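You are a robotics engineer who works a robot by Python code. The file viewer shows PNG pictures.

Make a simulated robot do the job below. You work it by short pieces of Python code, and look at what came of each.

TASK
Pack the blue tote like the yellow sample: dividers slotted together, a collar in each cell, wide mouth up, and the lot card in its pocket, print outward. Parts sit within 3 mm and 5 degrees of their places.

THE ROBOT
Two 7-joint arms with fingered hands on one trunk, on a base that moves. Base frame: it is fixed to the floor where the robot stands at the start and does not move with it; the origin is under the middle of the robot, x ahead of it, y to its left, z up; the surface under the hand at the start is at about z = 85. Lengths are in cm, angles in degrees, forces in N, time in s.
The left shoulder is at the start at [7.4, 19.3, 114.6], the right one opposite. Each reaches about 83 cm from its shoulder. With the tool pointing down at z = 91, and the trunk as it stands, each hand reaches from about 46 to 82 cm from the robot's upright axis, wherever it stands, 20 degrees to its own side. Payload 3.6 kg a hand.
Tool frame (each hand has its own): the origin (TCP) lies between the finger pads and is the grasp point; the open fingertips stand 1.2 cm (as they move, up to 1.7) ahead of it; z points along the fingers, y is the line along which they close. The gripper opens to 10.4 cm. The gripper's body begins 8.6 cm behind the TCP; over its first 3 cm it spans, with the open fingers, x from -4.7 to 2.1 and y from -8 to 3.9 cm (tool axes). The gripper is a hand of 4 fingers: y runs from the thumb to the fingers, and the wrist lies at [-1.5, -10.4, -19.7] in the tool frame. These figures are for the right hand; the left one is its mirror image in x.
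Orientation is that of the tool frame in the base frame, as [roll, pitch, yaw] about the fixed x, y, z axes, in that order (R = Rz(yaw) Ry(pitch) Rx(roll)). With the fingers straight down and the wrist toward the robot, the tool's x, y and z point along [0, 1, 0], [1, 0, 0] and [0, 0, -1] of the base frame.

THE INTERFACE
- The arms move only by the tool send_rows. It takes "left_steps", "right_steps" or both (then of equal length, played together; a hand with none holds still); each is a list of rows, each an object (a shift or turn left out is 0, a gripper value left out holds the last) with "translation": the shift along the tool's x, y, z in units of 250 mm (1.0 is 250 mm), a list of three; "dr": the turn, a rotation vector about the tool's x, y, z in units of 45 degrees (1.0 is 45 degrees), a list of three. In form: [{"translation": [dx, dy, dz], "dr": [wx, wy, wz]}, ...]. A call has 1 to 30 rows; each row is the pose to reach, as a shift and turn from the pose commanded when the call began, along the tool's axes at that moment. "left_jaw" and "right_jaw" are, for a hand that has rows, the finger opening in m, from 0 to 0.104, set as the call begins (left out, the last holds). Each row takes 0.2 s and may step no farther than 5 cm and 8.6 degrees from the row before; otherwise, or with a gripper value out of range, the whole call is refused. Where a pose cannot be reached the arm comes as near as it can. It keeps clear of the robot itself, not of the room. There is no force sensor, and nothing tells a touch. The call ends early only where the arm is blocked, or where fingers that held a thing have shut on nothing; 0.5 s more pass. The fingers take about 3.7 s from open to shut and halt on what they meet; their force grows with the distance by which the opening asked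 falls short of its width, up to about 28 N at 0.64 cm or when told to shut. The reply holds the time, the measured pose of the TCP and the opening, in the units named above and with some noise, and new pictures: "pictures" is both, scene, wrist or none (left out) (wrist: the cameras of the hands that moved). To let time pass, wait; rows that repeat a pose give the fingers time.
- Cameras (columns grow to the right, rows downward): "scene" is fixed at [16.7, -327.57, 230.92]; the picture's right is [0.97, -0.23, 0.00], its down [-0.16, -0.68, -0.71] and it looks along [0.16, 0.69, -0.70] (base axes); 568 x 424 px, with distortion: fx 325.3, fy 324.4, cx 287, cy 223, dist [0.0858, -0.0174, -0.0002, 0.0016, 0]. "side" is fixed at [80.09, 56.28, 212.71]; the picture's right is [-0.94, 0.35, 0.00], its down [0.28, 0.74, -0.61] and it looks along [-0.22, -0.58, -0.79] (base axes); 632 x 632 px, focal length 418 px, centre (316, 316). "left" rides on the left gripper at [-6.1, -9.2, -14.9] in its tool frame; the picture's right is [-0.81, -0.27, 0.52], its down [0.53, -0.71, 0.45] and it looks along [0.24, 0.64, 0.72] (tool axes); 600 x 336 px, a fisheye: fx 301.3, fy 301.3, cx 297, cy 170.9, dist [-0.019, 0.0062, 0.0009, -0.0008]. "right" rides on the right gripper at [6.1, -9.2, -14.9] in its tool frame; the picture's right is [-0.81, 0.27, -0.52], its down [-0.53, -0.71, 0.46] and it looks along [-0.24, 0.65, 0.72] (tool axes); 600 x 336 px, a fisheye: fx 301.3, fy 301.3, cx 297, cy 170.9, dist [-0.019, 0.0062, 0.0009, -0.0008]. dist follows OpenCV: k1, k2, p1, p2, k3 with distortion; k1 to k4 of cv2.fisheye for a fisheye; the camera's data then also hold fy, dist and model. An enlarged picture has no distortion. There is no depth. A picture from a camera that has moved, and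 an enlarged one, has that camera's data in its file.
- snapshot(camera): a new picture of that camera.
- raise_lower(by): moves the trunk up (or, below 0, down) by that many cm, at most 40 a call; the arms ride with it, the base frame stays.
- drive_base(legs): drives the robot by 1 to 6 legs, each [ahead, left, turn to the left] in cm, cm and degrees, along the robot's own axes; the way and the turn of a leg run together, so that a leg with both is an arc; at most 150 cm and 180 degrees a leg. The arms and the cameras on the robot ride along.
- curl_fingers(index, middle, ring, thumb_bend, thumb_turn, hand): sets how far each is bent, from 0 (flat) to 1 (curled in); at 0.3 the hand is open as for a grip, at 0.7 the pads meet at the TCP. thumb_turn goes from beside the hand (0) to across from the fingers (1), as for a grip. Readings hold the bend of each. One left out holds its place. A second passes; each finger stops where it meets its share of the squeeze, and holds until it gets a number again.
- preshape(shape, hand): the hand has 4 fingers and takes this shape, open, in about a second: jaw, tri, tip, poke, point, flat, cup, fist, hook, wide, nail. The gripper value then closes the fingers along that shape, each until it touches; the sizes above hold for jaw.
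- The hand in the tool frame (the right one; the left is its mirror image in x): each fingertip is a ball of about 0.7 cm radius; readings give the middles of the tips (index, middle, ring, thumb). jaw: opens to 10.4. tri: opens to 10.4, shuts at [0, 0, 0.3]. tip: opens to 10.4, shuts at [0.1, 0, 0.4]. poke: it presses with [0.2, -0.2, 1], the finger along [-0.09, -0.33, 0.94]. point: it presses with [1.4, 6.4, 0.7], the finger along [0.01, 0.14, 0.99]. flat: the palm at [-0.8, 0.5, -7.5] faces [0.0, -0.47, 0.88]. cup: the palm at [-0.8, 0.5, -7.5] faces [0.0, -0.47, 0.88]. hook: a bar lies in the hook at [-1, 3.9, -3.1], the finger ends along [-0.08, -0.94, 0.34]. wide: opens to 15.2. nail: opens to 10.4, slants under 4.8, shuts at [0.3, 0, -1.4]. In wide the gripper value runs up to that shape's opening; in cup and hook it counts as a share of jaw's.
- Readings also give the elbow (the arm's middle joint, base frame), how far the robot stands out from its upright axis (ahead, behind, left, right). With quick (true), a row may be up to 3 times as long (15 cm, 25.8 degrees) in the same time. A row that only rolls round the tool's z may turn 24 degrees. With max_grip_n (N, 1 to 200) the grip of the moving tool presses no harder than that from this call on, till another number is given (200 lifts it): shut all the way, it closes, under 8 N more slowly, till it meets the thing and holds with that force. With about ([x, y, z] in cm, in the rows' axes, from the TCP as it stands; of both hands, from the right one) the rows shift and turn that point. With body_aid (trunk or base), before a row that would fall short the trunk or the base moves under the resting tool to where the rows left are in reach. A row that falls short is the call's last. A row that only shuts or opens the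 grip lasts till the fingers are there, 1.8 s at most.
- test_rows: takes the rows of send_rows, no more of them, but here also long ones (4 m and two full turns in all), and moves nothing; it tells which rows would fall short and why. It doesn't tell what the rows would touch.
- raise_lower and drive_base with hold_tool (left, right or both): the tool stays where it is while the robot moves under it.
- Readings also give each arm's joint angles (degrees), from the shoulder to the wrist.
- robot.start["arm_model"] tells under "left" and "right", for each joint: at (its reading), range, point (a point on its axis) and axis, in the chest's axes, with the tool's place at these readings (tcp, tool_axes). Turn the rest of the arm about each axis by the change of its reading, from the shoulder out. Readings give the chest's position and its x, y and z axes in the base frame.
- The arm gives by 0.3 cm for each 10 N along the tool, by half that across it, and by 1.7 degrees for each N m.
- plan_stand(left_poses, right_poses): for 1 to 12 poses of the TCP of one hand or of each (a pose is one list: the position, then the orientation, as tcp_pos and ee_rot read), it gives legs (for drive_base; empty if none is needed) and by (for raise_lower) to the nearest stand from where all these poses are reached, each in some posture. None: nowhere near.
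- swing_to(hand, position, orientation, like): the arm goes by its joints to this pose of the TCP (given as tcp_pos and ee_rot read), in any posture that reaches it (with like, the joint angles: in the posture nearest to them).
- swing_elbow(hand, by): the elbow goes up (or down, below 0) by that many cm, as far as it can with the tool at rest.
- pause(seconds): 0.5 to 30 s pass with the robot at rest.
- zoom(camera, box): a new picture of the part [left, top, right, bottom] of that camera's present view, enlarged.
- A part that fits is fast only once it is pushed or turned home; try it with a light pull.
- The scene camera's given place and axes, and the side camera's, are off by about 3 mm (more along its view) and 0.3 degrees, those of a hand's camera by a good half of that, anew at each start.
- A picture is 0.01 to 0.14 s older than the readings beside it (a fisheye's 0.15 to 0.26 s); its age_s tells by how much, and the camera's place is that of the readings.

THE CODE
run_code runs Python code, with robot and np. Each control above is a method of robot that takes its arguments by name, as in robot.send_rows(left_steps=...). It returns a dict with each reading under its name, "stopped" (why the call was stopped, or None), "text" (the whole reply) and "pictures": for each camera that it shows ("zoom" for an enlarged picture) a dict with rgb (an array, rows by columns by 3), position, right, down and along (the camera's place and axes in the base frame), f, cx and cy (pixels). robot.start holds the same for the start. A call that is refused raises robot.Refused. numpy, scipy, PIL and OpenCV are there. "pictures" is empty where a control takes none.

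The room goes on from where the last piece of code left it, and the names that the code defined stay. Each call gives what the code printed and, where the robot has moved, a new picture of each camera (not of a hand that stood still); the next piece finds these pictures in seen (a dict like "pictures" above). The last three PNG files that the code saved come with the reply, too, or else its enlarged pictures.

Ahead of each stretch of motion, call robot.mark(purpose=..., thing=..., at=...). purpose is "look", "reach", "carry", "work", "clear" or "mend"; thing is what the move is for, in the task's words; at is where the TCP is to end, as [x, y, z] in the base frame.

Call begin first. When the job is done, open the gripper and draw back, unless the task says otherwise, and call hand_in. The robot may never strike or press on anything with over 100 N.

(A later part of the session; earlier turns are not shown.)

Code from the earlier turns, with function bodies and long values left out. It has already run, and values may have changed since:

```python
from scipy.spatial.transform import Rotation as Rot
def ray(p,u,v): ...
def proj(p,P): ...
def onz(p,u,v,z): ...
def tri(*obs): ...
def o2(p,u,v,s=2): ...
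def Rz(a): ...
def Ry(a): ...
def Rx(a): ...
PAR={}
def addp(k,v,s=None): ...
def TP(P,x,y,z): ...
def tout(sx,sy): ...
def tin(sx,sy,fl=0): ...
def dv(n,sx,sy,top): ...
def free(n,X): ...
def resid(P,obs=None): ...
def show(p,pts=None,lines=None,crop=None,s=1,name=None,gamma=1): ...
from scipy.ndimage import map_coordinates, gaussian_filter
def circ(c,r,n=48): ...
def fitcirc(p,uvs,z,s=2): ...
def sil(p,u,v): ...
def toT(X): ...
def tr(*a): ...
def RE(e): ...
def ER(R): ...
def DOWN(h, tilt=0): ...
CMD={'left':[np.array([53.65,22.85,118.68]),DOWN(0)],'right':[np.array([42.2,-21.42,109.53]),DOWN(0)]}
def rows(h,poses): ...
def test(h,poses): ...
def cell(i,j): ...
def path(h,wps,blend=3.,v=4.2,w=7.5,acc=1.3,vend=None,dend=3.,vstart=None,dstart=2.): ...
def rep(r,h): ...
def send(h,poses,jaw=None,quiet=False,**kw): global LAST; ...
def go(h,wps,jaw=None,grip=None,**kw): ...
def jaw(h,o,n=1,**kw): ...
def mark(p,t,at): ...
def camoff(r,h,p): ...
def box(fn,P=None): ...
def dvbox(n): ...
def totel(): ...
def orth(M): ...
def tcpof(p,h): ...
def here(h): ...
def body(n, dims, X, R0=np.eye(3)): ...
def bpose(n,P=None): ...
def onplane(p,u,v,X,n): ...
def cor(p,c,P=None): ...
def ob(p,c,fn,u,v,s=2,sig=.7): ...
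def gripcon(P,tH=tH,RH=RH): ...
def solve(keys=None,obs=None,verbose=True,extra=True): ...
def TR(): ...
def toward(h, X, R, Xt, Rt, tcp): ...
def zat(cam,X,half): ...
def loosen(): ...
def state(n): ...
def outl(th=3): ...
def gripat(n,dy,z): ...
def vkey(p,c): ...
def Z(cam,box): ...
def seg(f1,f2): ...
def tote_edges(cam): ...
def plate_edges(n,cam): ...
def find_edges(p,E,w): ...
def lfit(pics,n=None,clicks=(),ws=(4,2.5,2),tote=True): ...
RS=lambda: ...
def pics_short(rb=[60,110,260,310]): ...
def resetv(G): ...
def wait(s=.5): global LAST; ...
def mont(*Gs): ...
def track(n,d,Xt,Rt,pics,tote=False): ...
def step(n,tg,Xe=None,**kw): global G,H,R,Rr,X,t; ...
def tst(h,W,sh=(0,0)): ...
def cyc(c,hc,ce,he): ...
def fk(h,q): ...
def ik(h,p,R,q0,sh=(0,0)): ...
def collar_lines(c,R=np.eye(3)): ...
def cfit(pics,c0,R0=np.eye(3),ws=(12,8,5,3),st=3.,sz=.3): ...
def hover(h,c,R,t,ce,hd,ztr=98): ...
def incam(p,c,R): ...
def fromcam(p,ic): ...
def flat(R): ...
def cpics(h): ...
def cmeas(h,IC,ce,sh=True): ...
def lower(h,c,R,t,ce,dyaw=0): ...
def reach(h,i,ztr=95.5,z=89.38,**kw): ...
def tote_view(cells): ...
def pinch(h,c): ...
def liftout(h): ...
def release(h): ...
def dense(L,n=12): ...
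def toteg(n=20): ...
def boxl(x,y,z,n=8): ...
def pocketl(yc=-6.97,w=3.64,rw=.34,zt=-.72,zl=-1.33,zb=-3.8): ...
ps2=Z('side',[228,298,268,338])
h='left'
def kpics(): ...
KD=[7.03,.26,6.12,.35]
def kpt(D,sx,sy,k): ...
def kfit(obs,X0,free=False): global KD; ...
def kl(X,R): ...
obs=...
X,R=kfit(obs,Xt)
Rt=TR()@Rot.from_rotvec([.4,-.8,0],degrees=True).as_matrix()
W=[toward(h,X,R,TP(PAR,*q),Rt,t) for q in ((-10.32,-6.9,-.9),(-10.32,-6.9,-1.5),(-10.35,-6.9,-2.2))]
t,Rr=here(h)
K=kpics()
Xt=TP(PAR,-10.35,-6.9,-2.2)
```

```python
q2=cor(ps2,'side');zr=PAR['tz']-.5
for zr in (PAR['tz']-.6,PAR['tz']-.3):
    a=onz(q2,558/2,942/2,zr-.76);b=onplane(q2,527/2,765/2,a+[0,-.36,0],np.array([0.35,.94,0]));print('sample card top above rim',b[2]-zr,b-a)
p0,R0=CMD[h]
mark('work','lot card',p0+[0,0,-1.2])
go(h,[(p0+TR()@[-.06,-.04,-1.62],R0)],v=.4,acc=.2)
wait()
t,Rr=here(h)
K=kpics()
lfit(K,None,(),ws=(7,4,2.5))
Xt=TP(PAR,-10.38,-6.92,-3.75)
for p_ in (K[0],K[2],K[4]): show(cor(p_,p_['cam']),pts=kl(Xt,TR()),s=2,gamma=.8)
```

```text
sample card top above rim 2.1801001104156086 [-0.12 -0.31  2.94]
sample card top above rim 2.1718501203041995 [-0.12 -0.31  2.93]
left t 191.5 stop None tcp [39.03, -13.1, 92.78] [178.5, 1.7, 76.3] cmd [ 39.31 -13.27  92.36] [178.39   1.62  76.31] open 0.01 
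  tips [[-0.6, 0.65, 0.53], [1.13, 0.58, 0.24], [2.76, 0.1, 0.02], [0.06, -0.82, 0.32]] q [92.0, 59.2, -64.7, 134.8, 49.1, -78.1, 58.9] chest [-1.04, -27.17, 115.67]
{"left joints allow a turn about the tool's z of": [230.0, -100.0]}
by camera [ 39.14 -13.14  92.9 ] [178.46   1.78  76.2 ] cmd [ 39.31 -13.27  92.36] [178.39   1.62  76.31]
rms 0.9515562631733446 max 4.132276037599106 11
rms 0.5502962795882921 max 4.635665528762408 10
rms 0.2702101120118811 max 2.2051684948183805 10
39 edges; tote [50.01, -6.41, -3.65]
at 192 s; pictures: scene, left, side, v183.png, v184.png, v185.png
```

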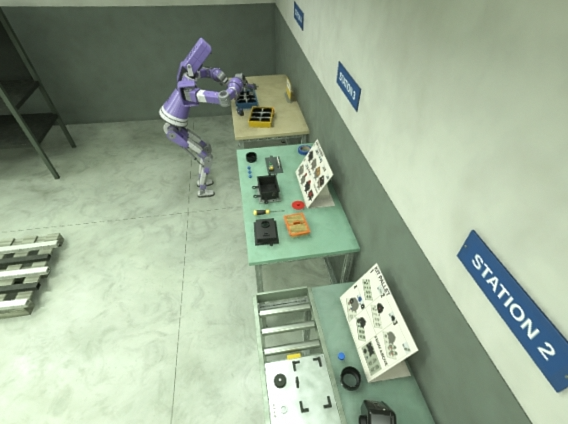

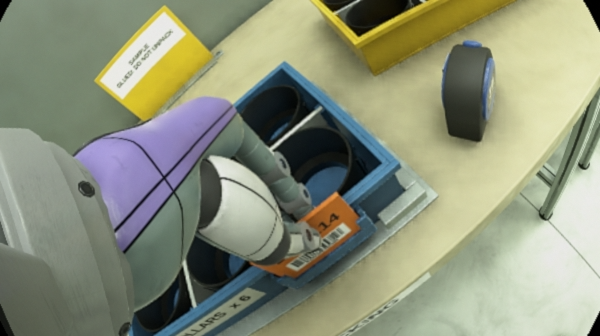

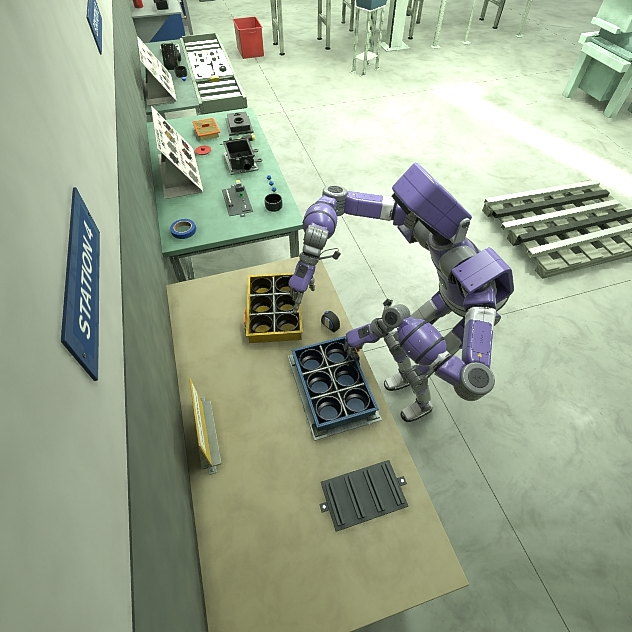

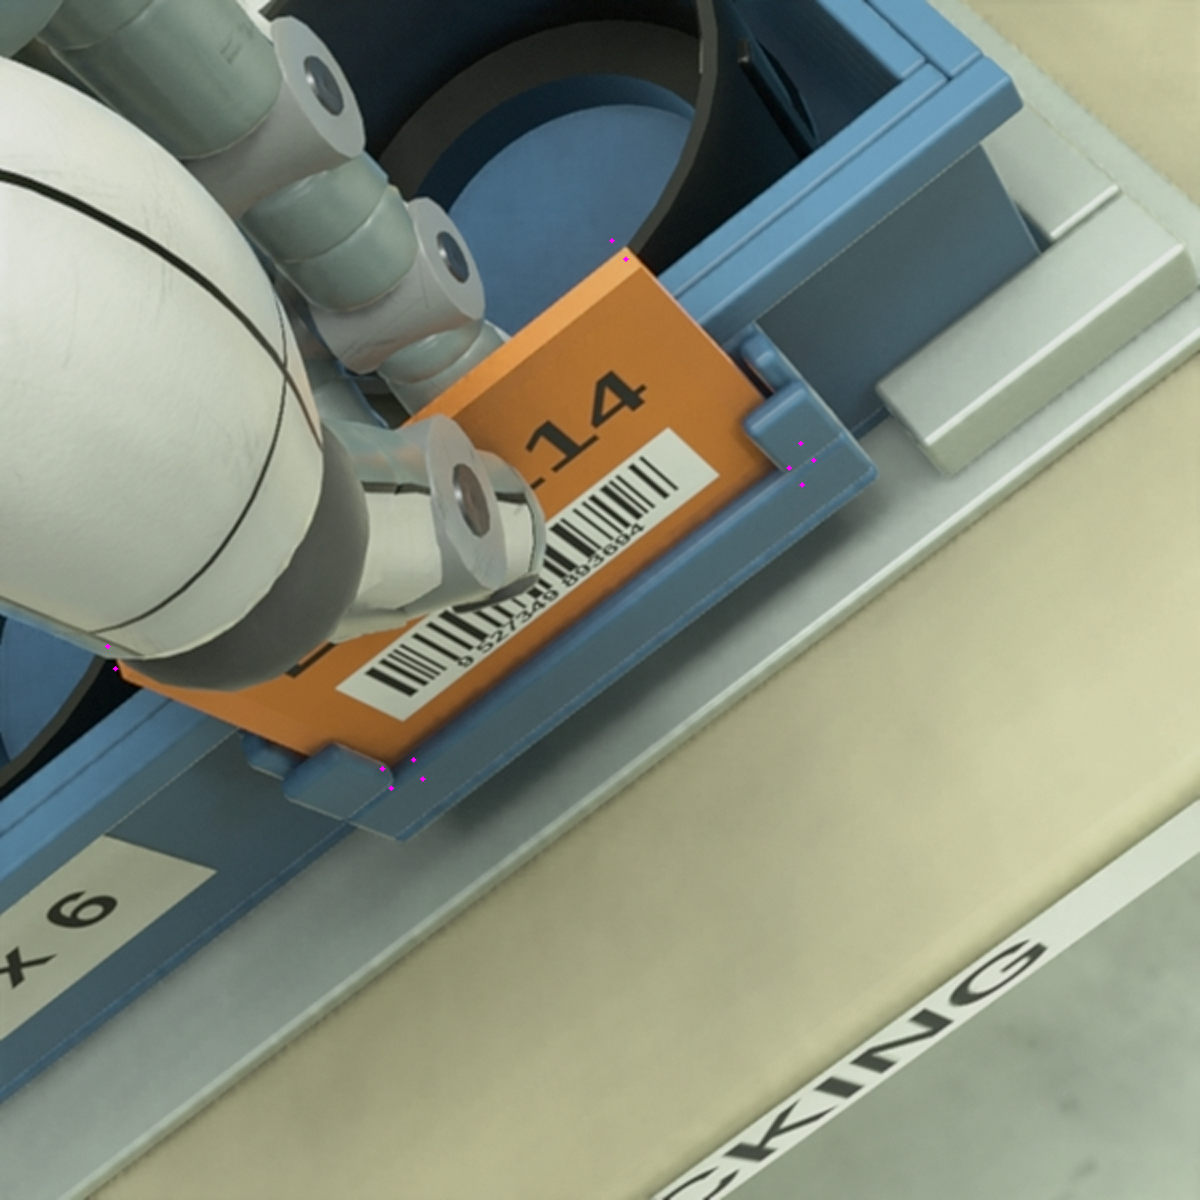

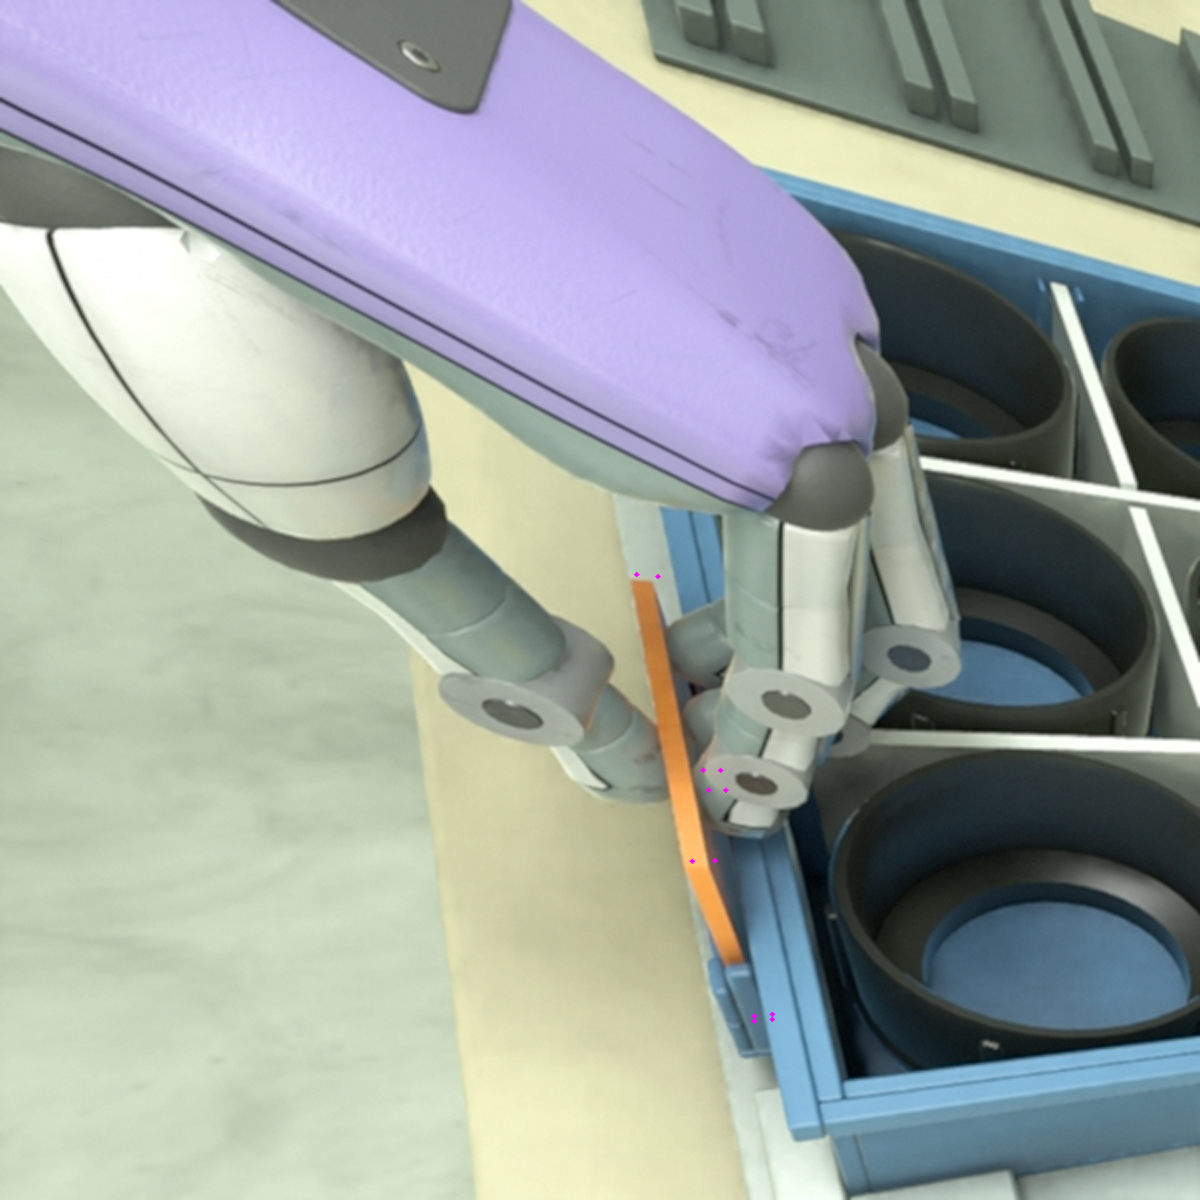

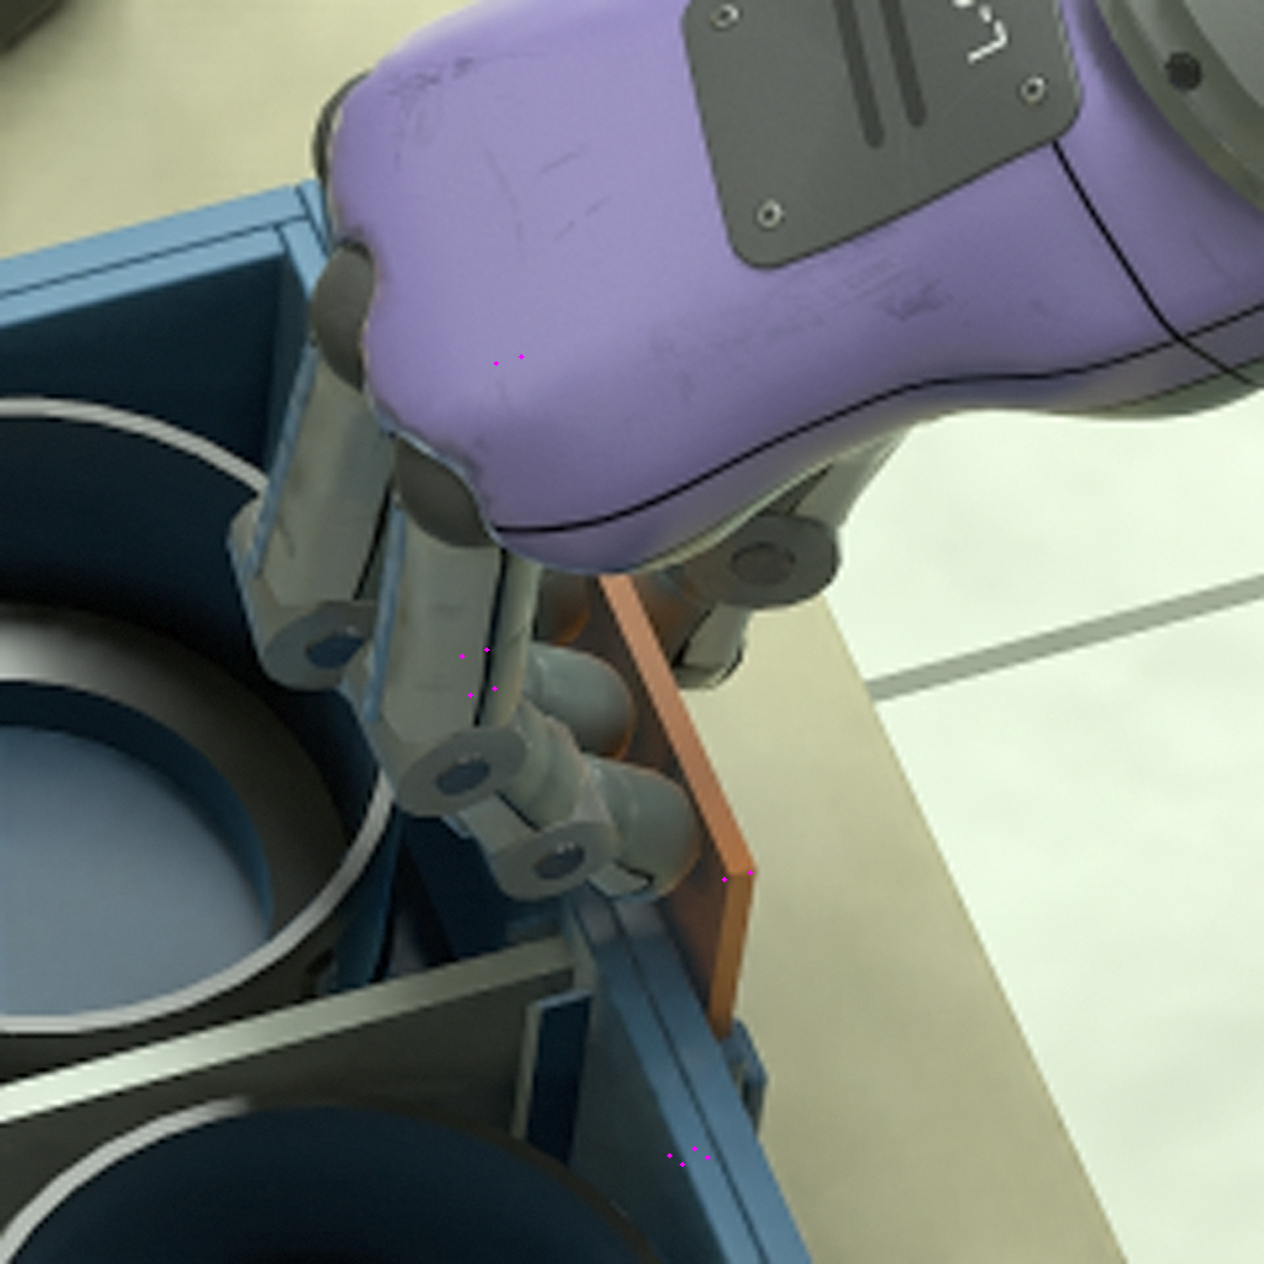

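```python
mark('clear','lot card',[41,2,106])
r=jaw(h,2.4)
p0,R0=CMD[h]
K=kpics();lfit(K,None,(),ws=(7,4,2.5))
show(cor(K[0],'left'),pts=kl(Xt,TR()),s=2,gamma=.8)
show(cor(K[2],'right'),pts=kl(Xt,TR()),s=2,gamma=.8)
for e in ([41,2,106],[38,12,106],[38,20,106]): print(tst(h,[(p0+[0,0,6],R0),(e,DOWN(-8))])[:150])
```

```text
left t 193.5 stop None tcp [39.02, -13.08, 92.77] [178.5, 1.7, 76.3] cmd [ 39.31 -13.27  92.36] [178.39   1.62  76.31] open 2.31 
  tips [[-0.62, 1.85, 0.5], [1.1, 1.94, 0.41], [2.64, 1.89, -0.02], [0.04, -2.02, 0.31]] q [92.0, 59.2, -64.7, 134.8, 49.2, -78.1, 58.9] chest [-1.04, -27.17, 115.67]
{"left joints allow a turn about the tool's z of": [230.0, -100.0]}
rms 0.8100716168725685 max 4.124459405052858 11
rms 0.5231394718920893 max 4.1897927403460535 10
rms 0.2737428173035751 max 2.2831486200778834 10
40 edges; tote [50.01, -6.41, -3.65]
every row is in reach
every row is in reach
every row is in reach
at 194 s; pictures: scene, left, side, v186.png, v187.png
```

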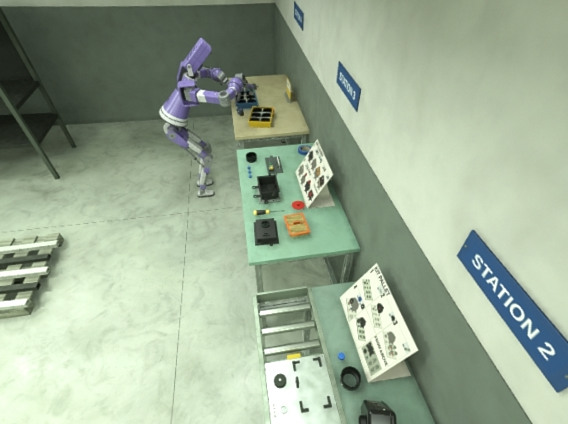

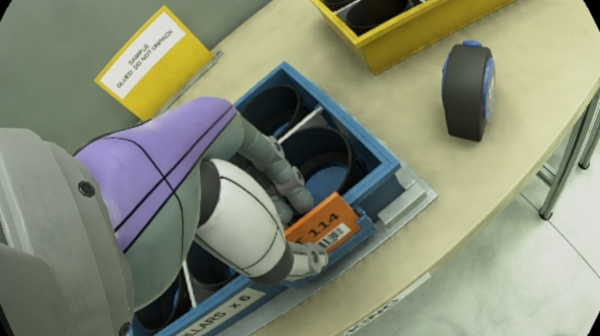

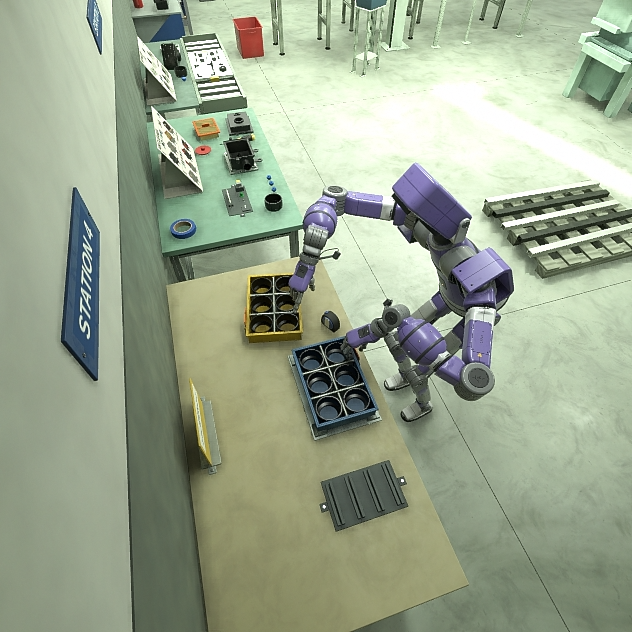

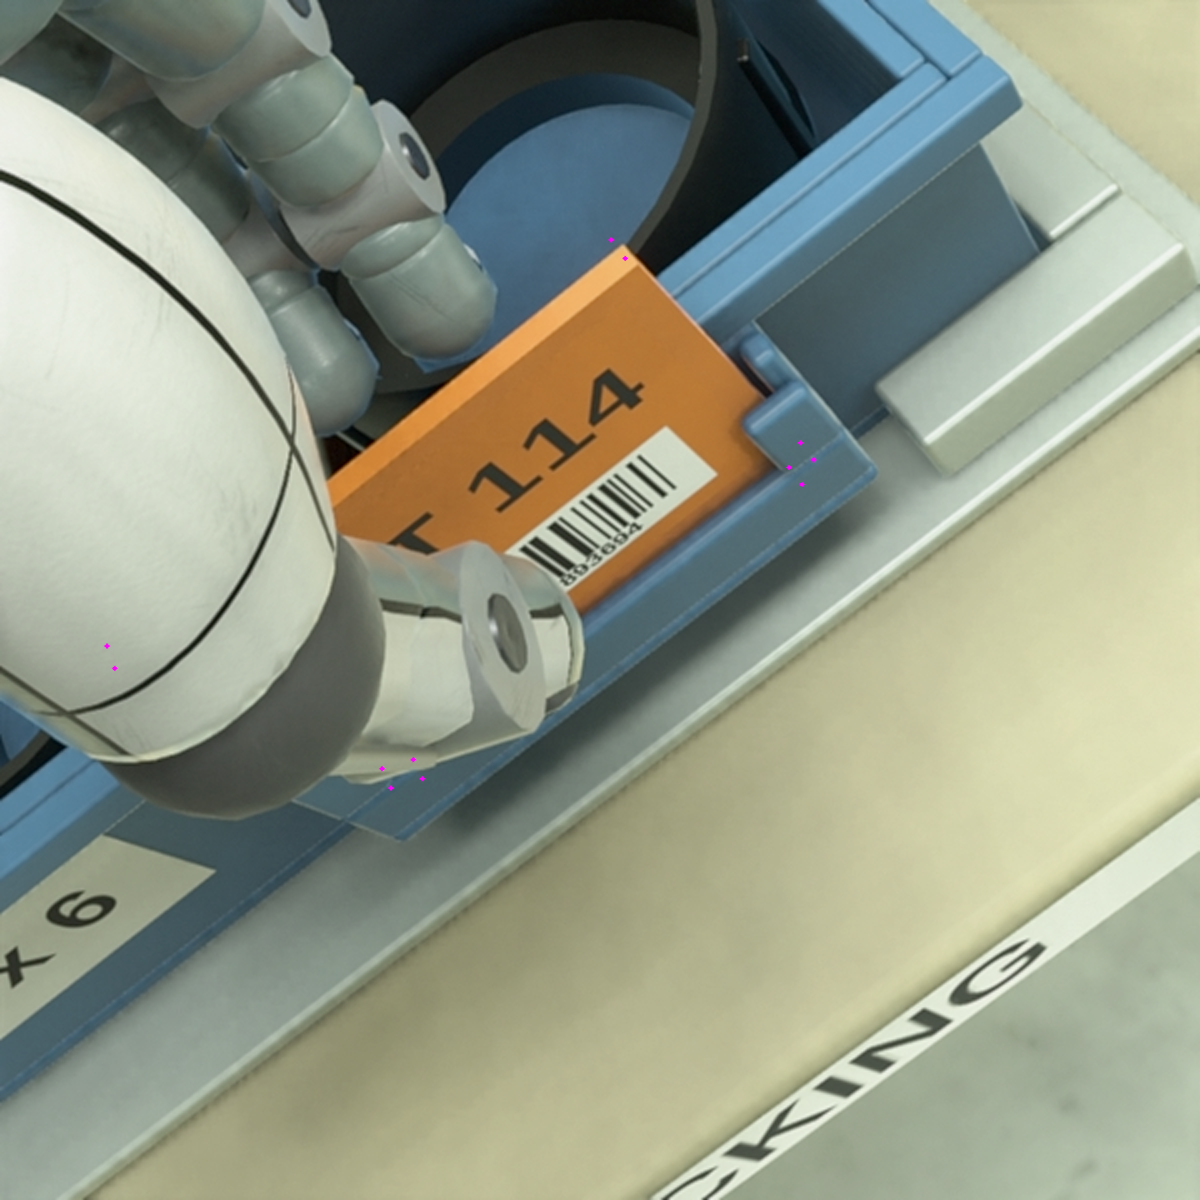

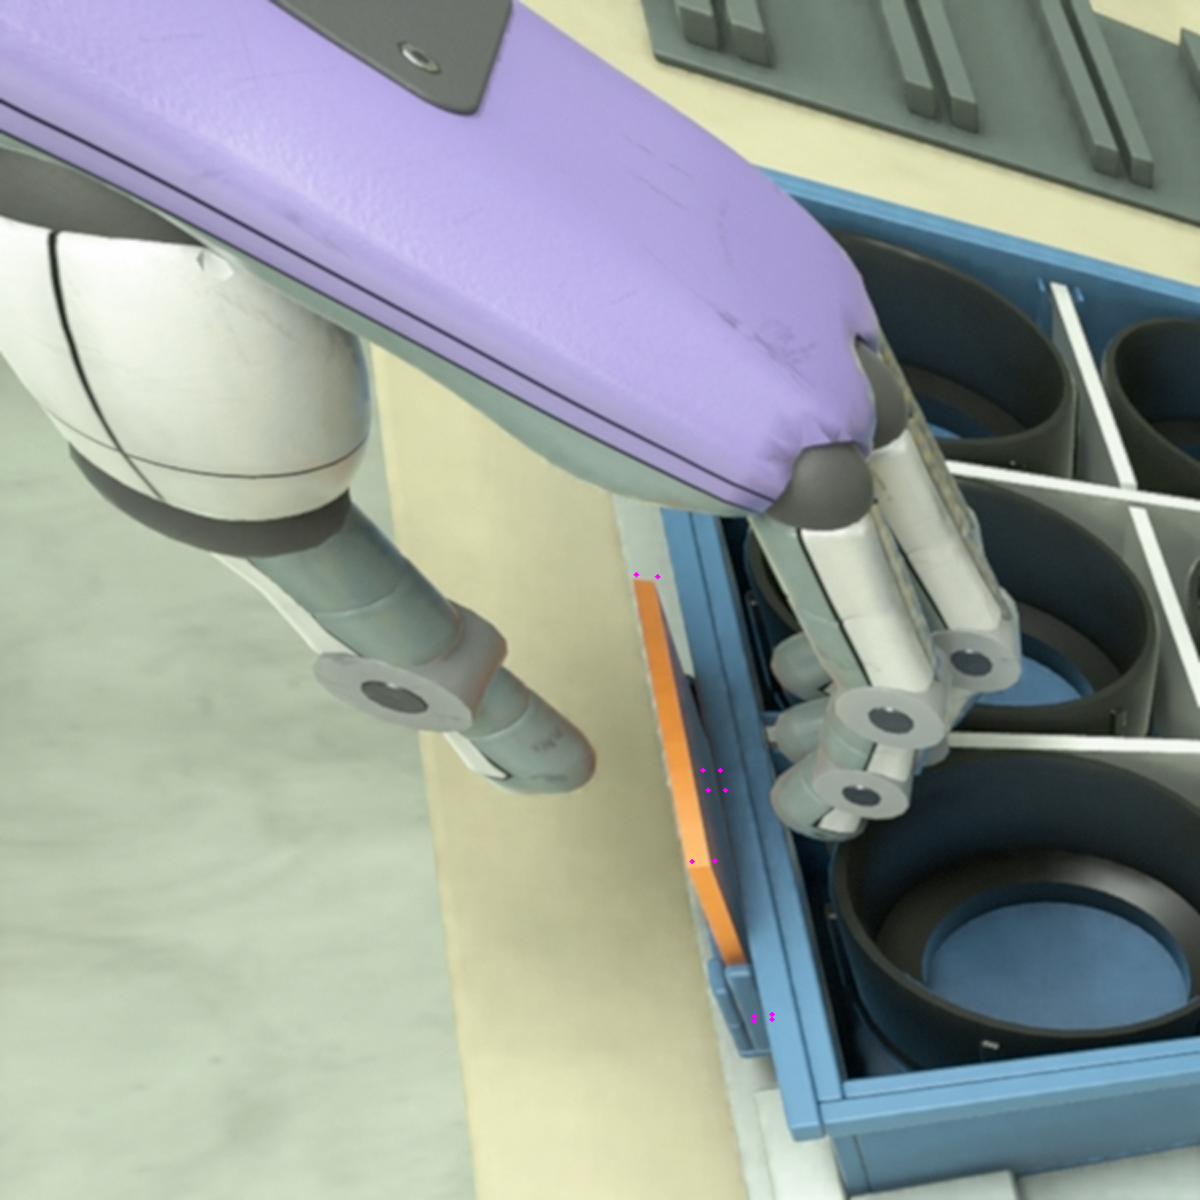

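```python
mark('clear','lot card',[38,14,106])
go(h,[(p0+[0,0,6],R0),([38,14,106],DOWN(-8))],jaw=10.4,blend=2.5)
wait()
K=[Z('left',[300,20,580,300]),Z('right',[40,0,270,230]),Z('side',[280,330,388,438]),Z('right',[20,75,120,175])]
lfit(K,None,(),ws=(7,4,2.5))
allc=np.concatenate([collar_lines([*cell(i,j),PAR['tz']-.35])[0] for i in(1,-1) for j in(1,0,-1)])
zt=-5.07+4.6
dl=np.concatenate([np.linspace(TP(PAR,*a,zt),TP(PAR,*b,zt),14) for a,b in [((0,-13.9),(0,13.9)),((-9.18,4.73),(9.18,4.73)),((-9.18,-4.73),(9.18,-4.73))]])
for p_ in K[:3]: show(cor(p_,p_['cam']),pts=np.concatenate([allc,dl,kl(TP(PAR,-10.4,-6.95,-3.78),TR())]+totel()),s=2,gamma=.75)
```

```text
left t 196.4 stop None tcp [37.98, 14.07, 106.45] [-179.8, -0.3, 81.6] cmd [ 38.  14. 106.] [180.   0.  82.] open 9.9 
  tips [[-0.58, 5.77, 0.32], [1.2, 5.89, 0.45], [2.63, 6.07, 0.1], [0.0, -5.97, 0.13]] q [98.7, 93.5, -47.9, 111.3, 92.0, -73.0, 11.1] chest [-1.14, -27.18, 115.62]
{"left joints allow a turn about the tool's z of": [90.0, -70.0]}
rms 0.7816422068219605 max 6.3096287573110414 13
rms 0.537733521031318 max 8.028942612908724 11
rms 0.27872704960493627 max 7.599439258533209 11
27 edges; tote [50.03, -6.4, -3.64]
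at 197 s; pictures: scene, left, side, v188.png, v189.png, v190.png
```

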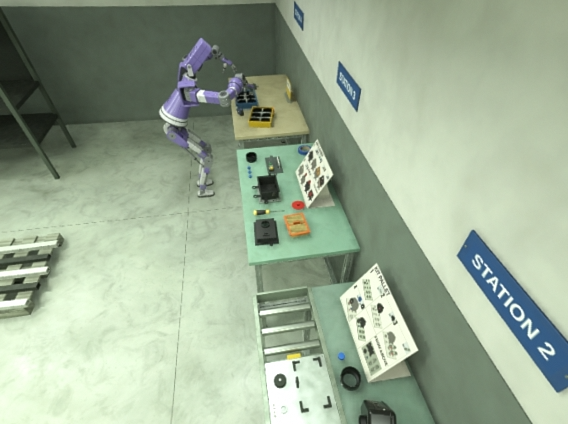

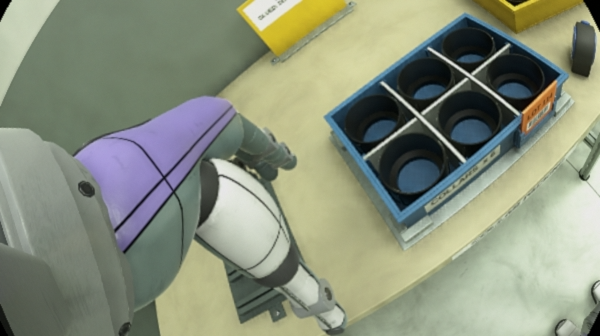

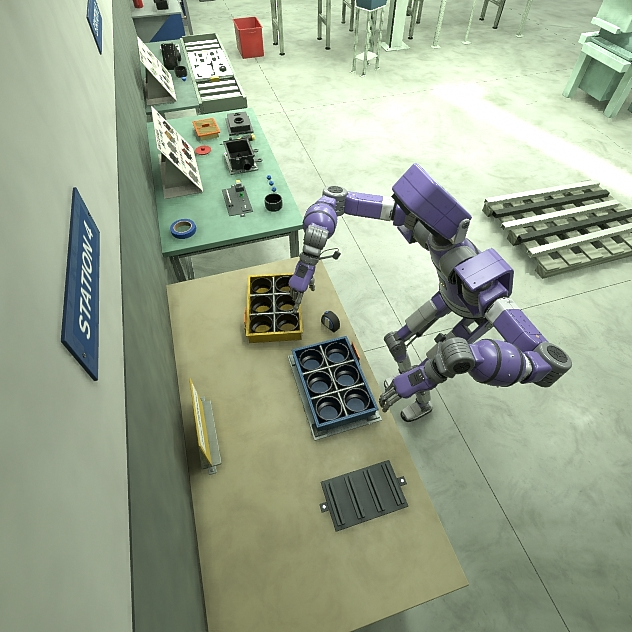

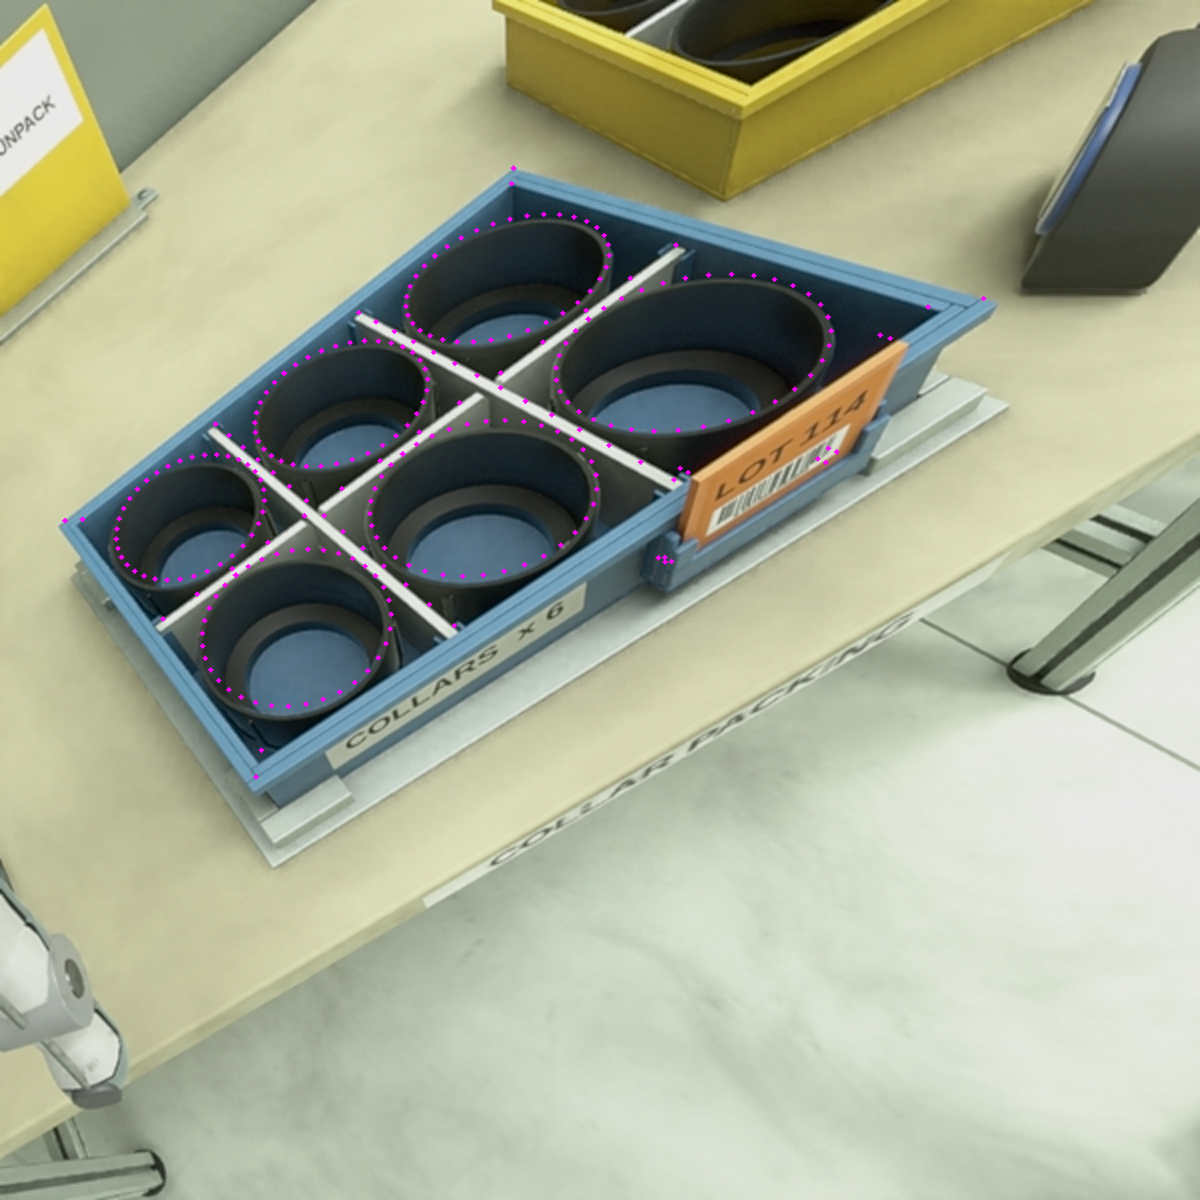

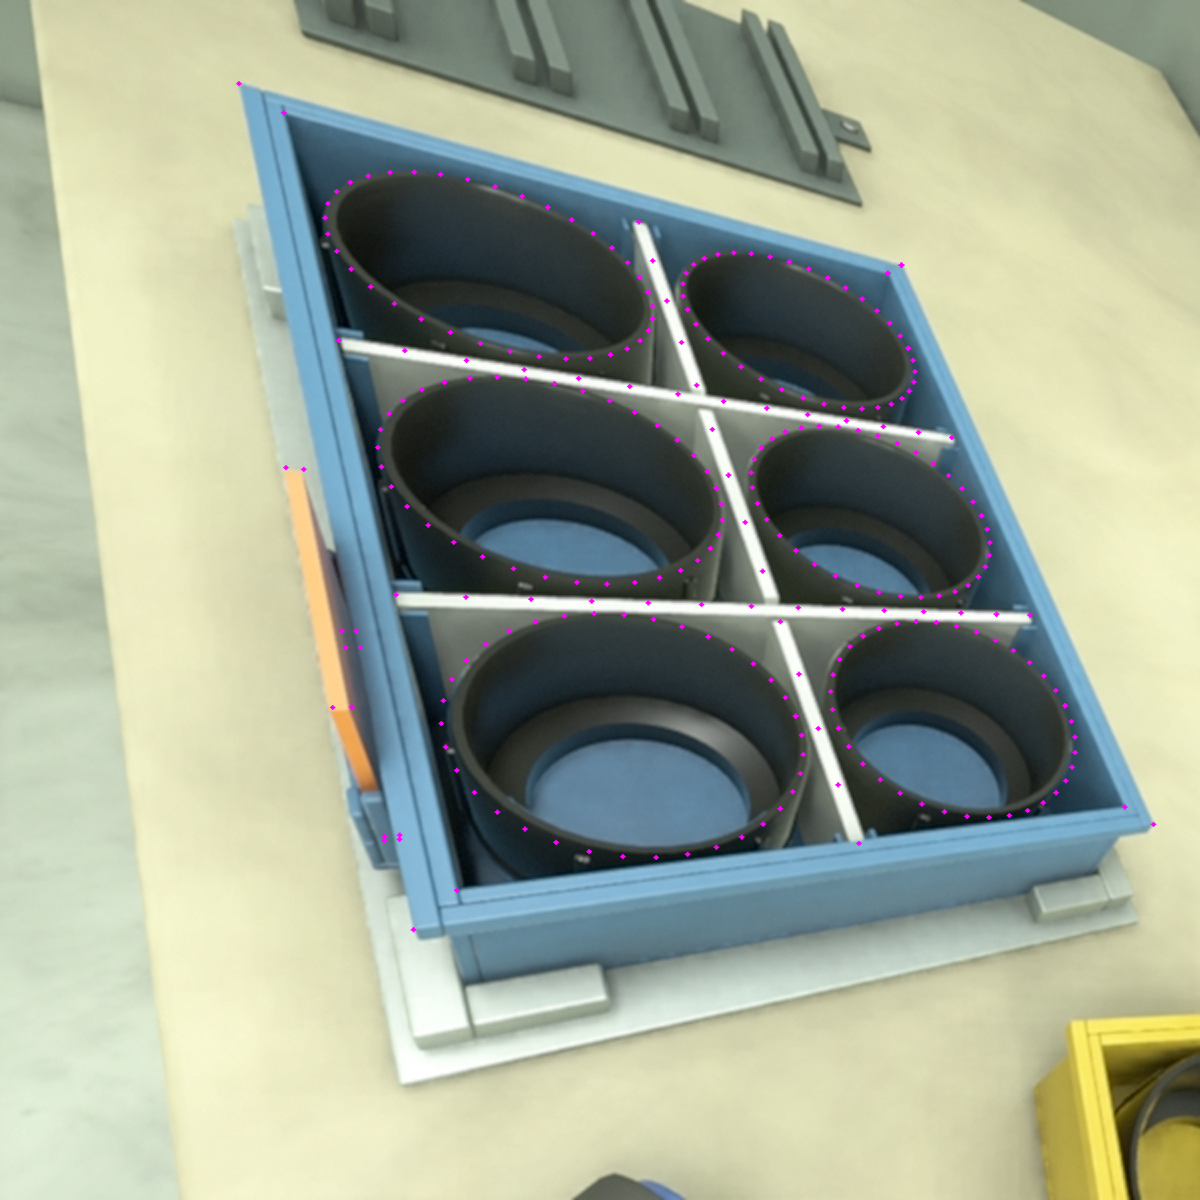

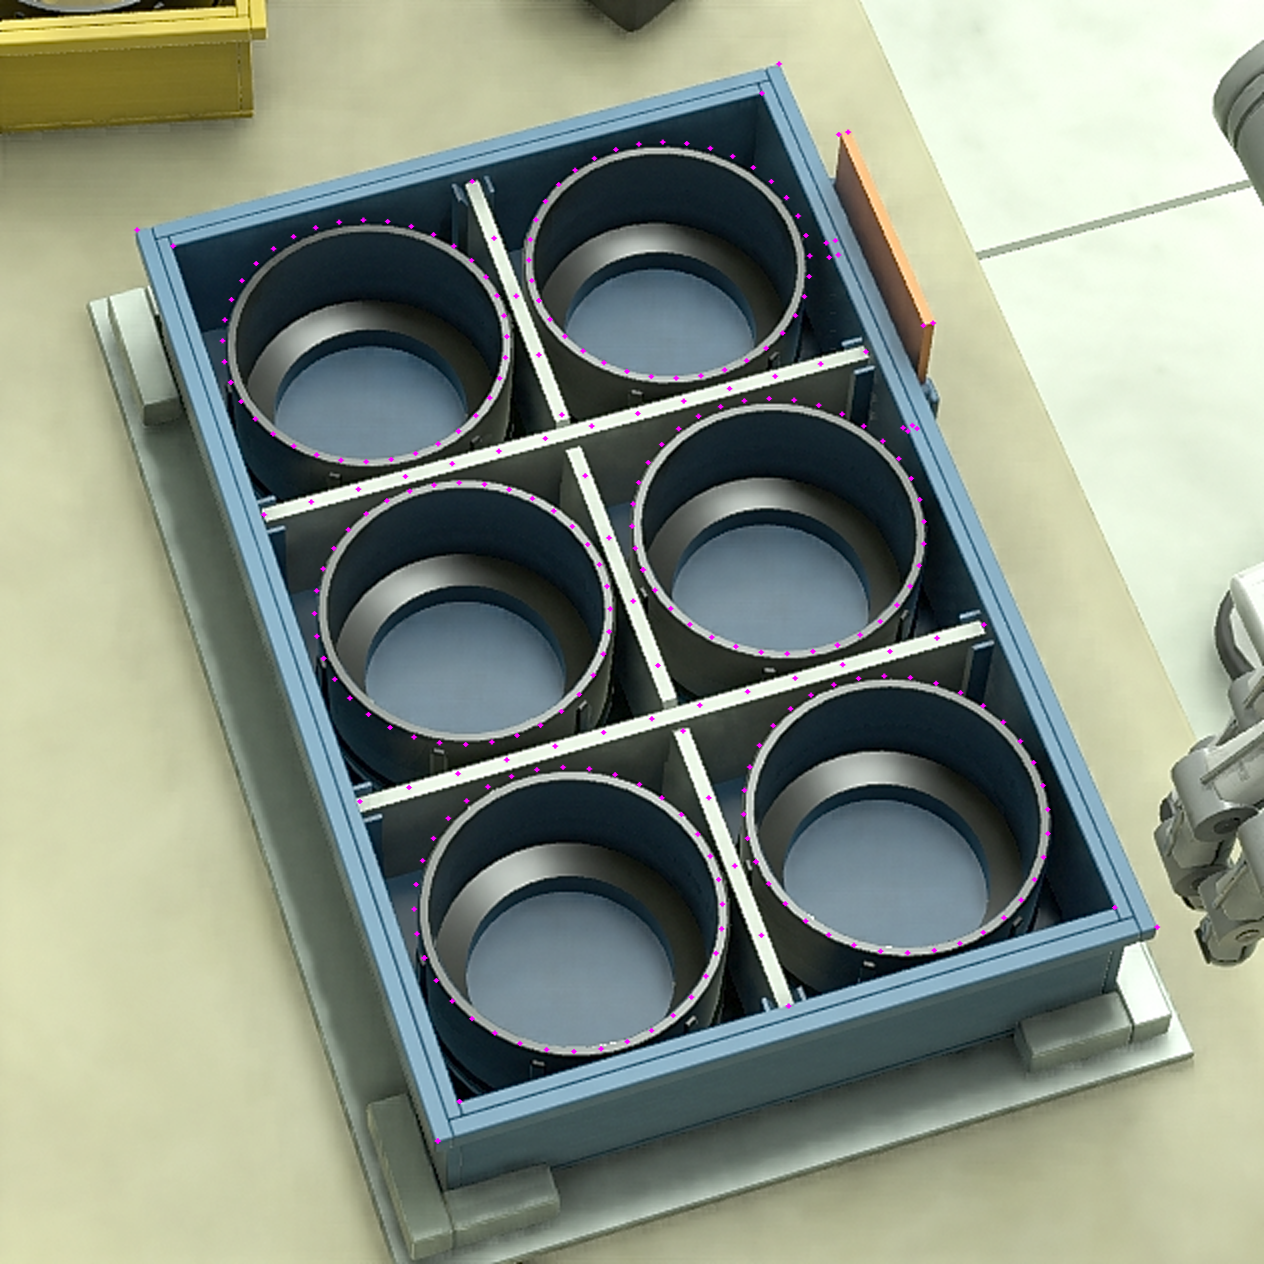

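```python
from scipy.optimize import minimize
q=cor(K[2],'side');g=gaussian_filter(K[2]['rgb'].astype(float).mean(2),.8)
A=np.linspace(0,2*np.pi,120,endpoint=False);U=np.stack([np.cos(A),np.sin(A),0*A],1)
for i in(1,-1):
    for j in(1,0,-1):
        def f(x):
            uv=proj(q,np.array([*cell(i,j),PAR['tz']-.35])+TR()@[x[0],x[1],0]+U*(4.04+x[2]))-.5
            return -map_coordinates(g,[uv[:,1],uv[:,0]],order=1).mean()
        r=minimize(f,[0,0,0],method='Nelder-Mead',options=dict(initial_simplex=np.r_[np.zeros((1,3)),np.eye(3)*.05]));print(i,j,(r.x*10).round(1),'mm; off',round(np.hypot(*r.x[:2])*10,1))
Xa,e=tri((cor(K[1],'right'),294/2,472/2),(q,928/2,325/2));Xb,e2=tri((cor(K[1],'right'),342/2,711/2),(q,845/2,135/2));print('card top corners',toT(Xa),toT(Xb),e,e2)
p=Z('side',[225,260,405,440]);show(cor(p,'side'),s=2,gamma=.8)
```

```text
1 1 [-1.   1.6 -0. ] mm; off 1.8
1 0 [-1.2 -0.5 -0.1] mm; off 1.3
1 -1 [-0.8  1.9 -0. ] mm; off 2.0
-1 1 [-0.1  1.  -0. ] mm; off 1.0
-1 0 [ 0.3  1.5 -0. ] mm; off 1.5
-1 -1 [ 1.8  1.3 -0. ] mm; off 2.2
card top corners [-10.42  -3.49   2.26] [-10.44 -10.45   2.23] [0.01 0.01] [0.02 0.02]
at 197 s; pictures: v191.png
```

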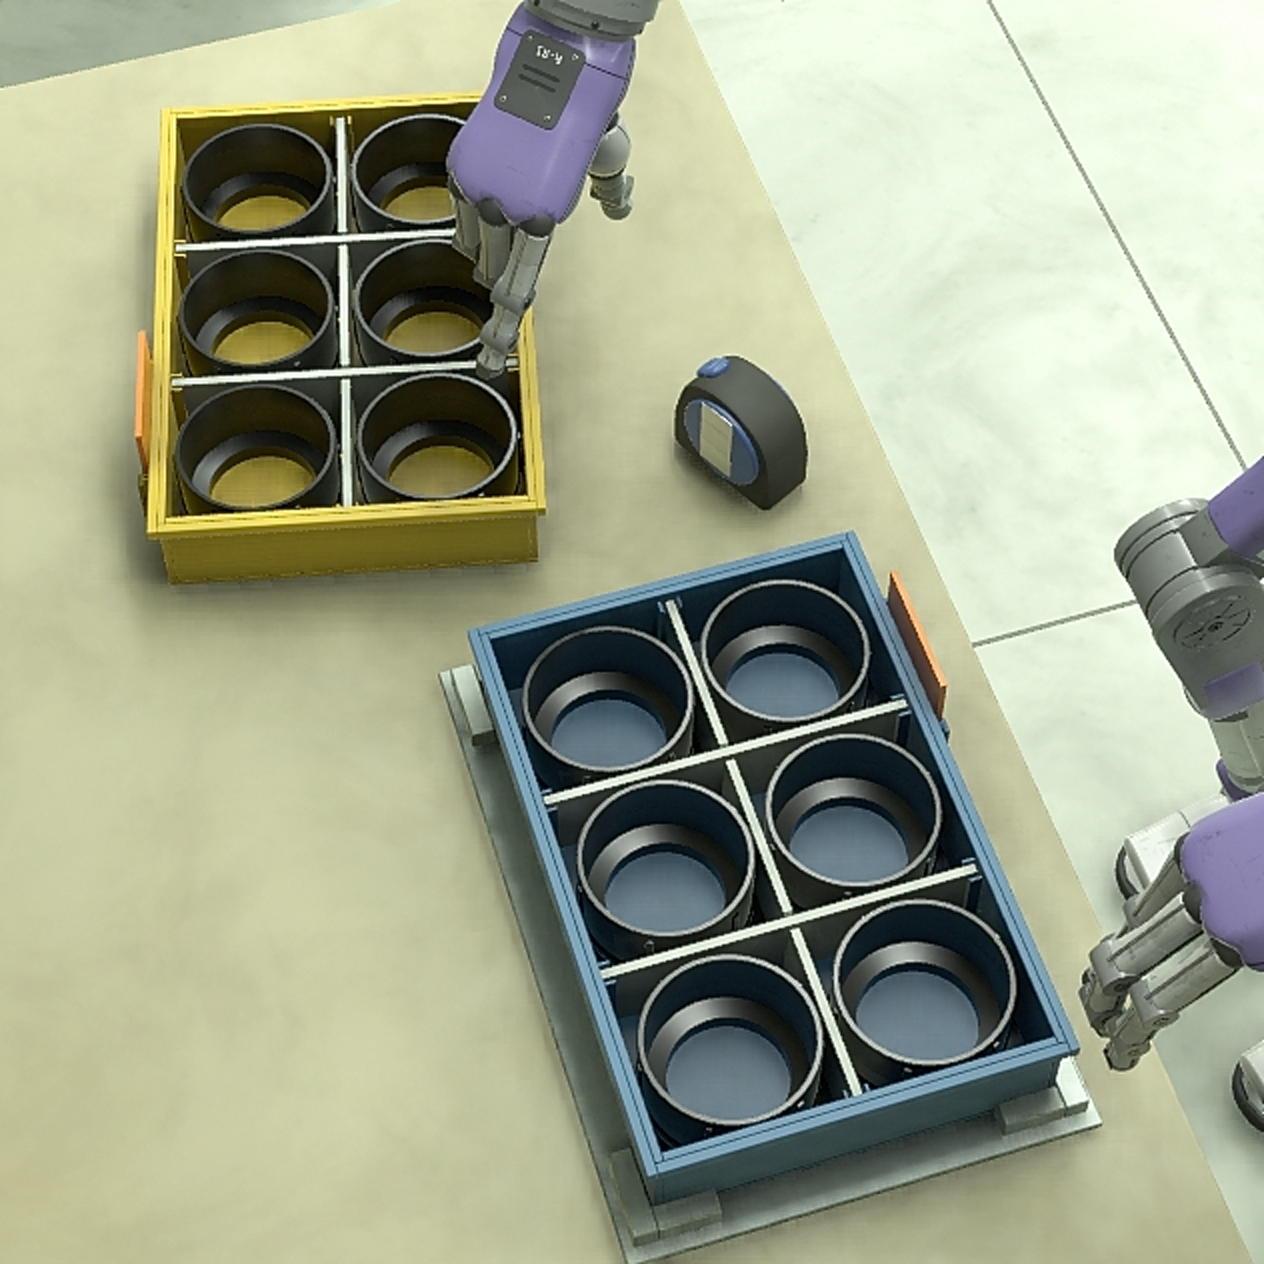

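Request:
hand_in()

```text
Handed in.
```

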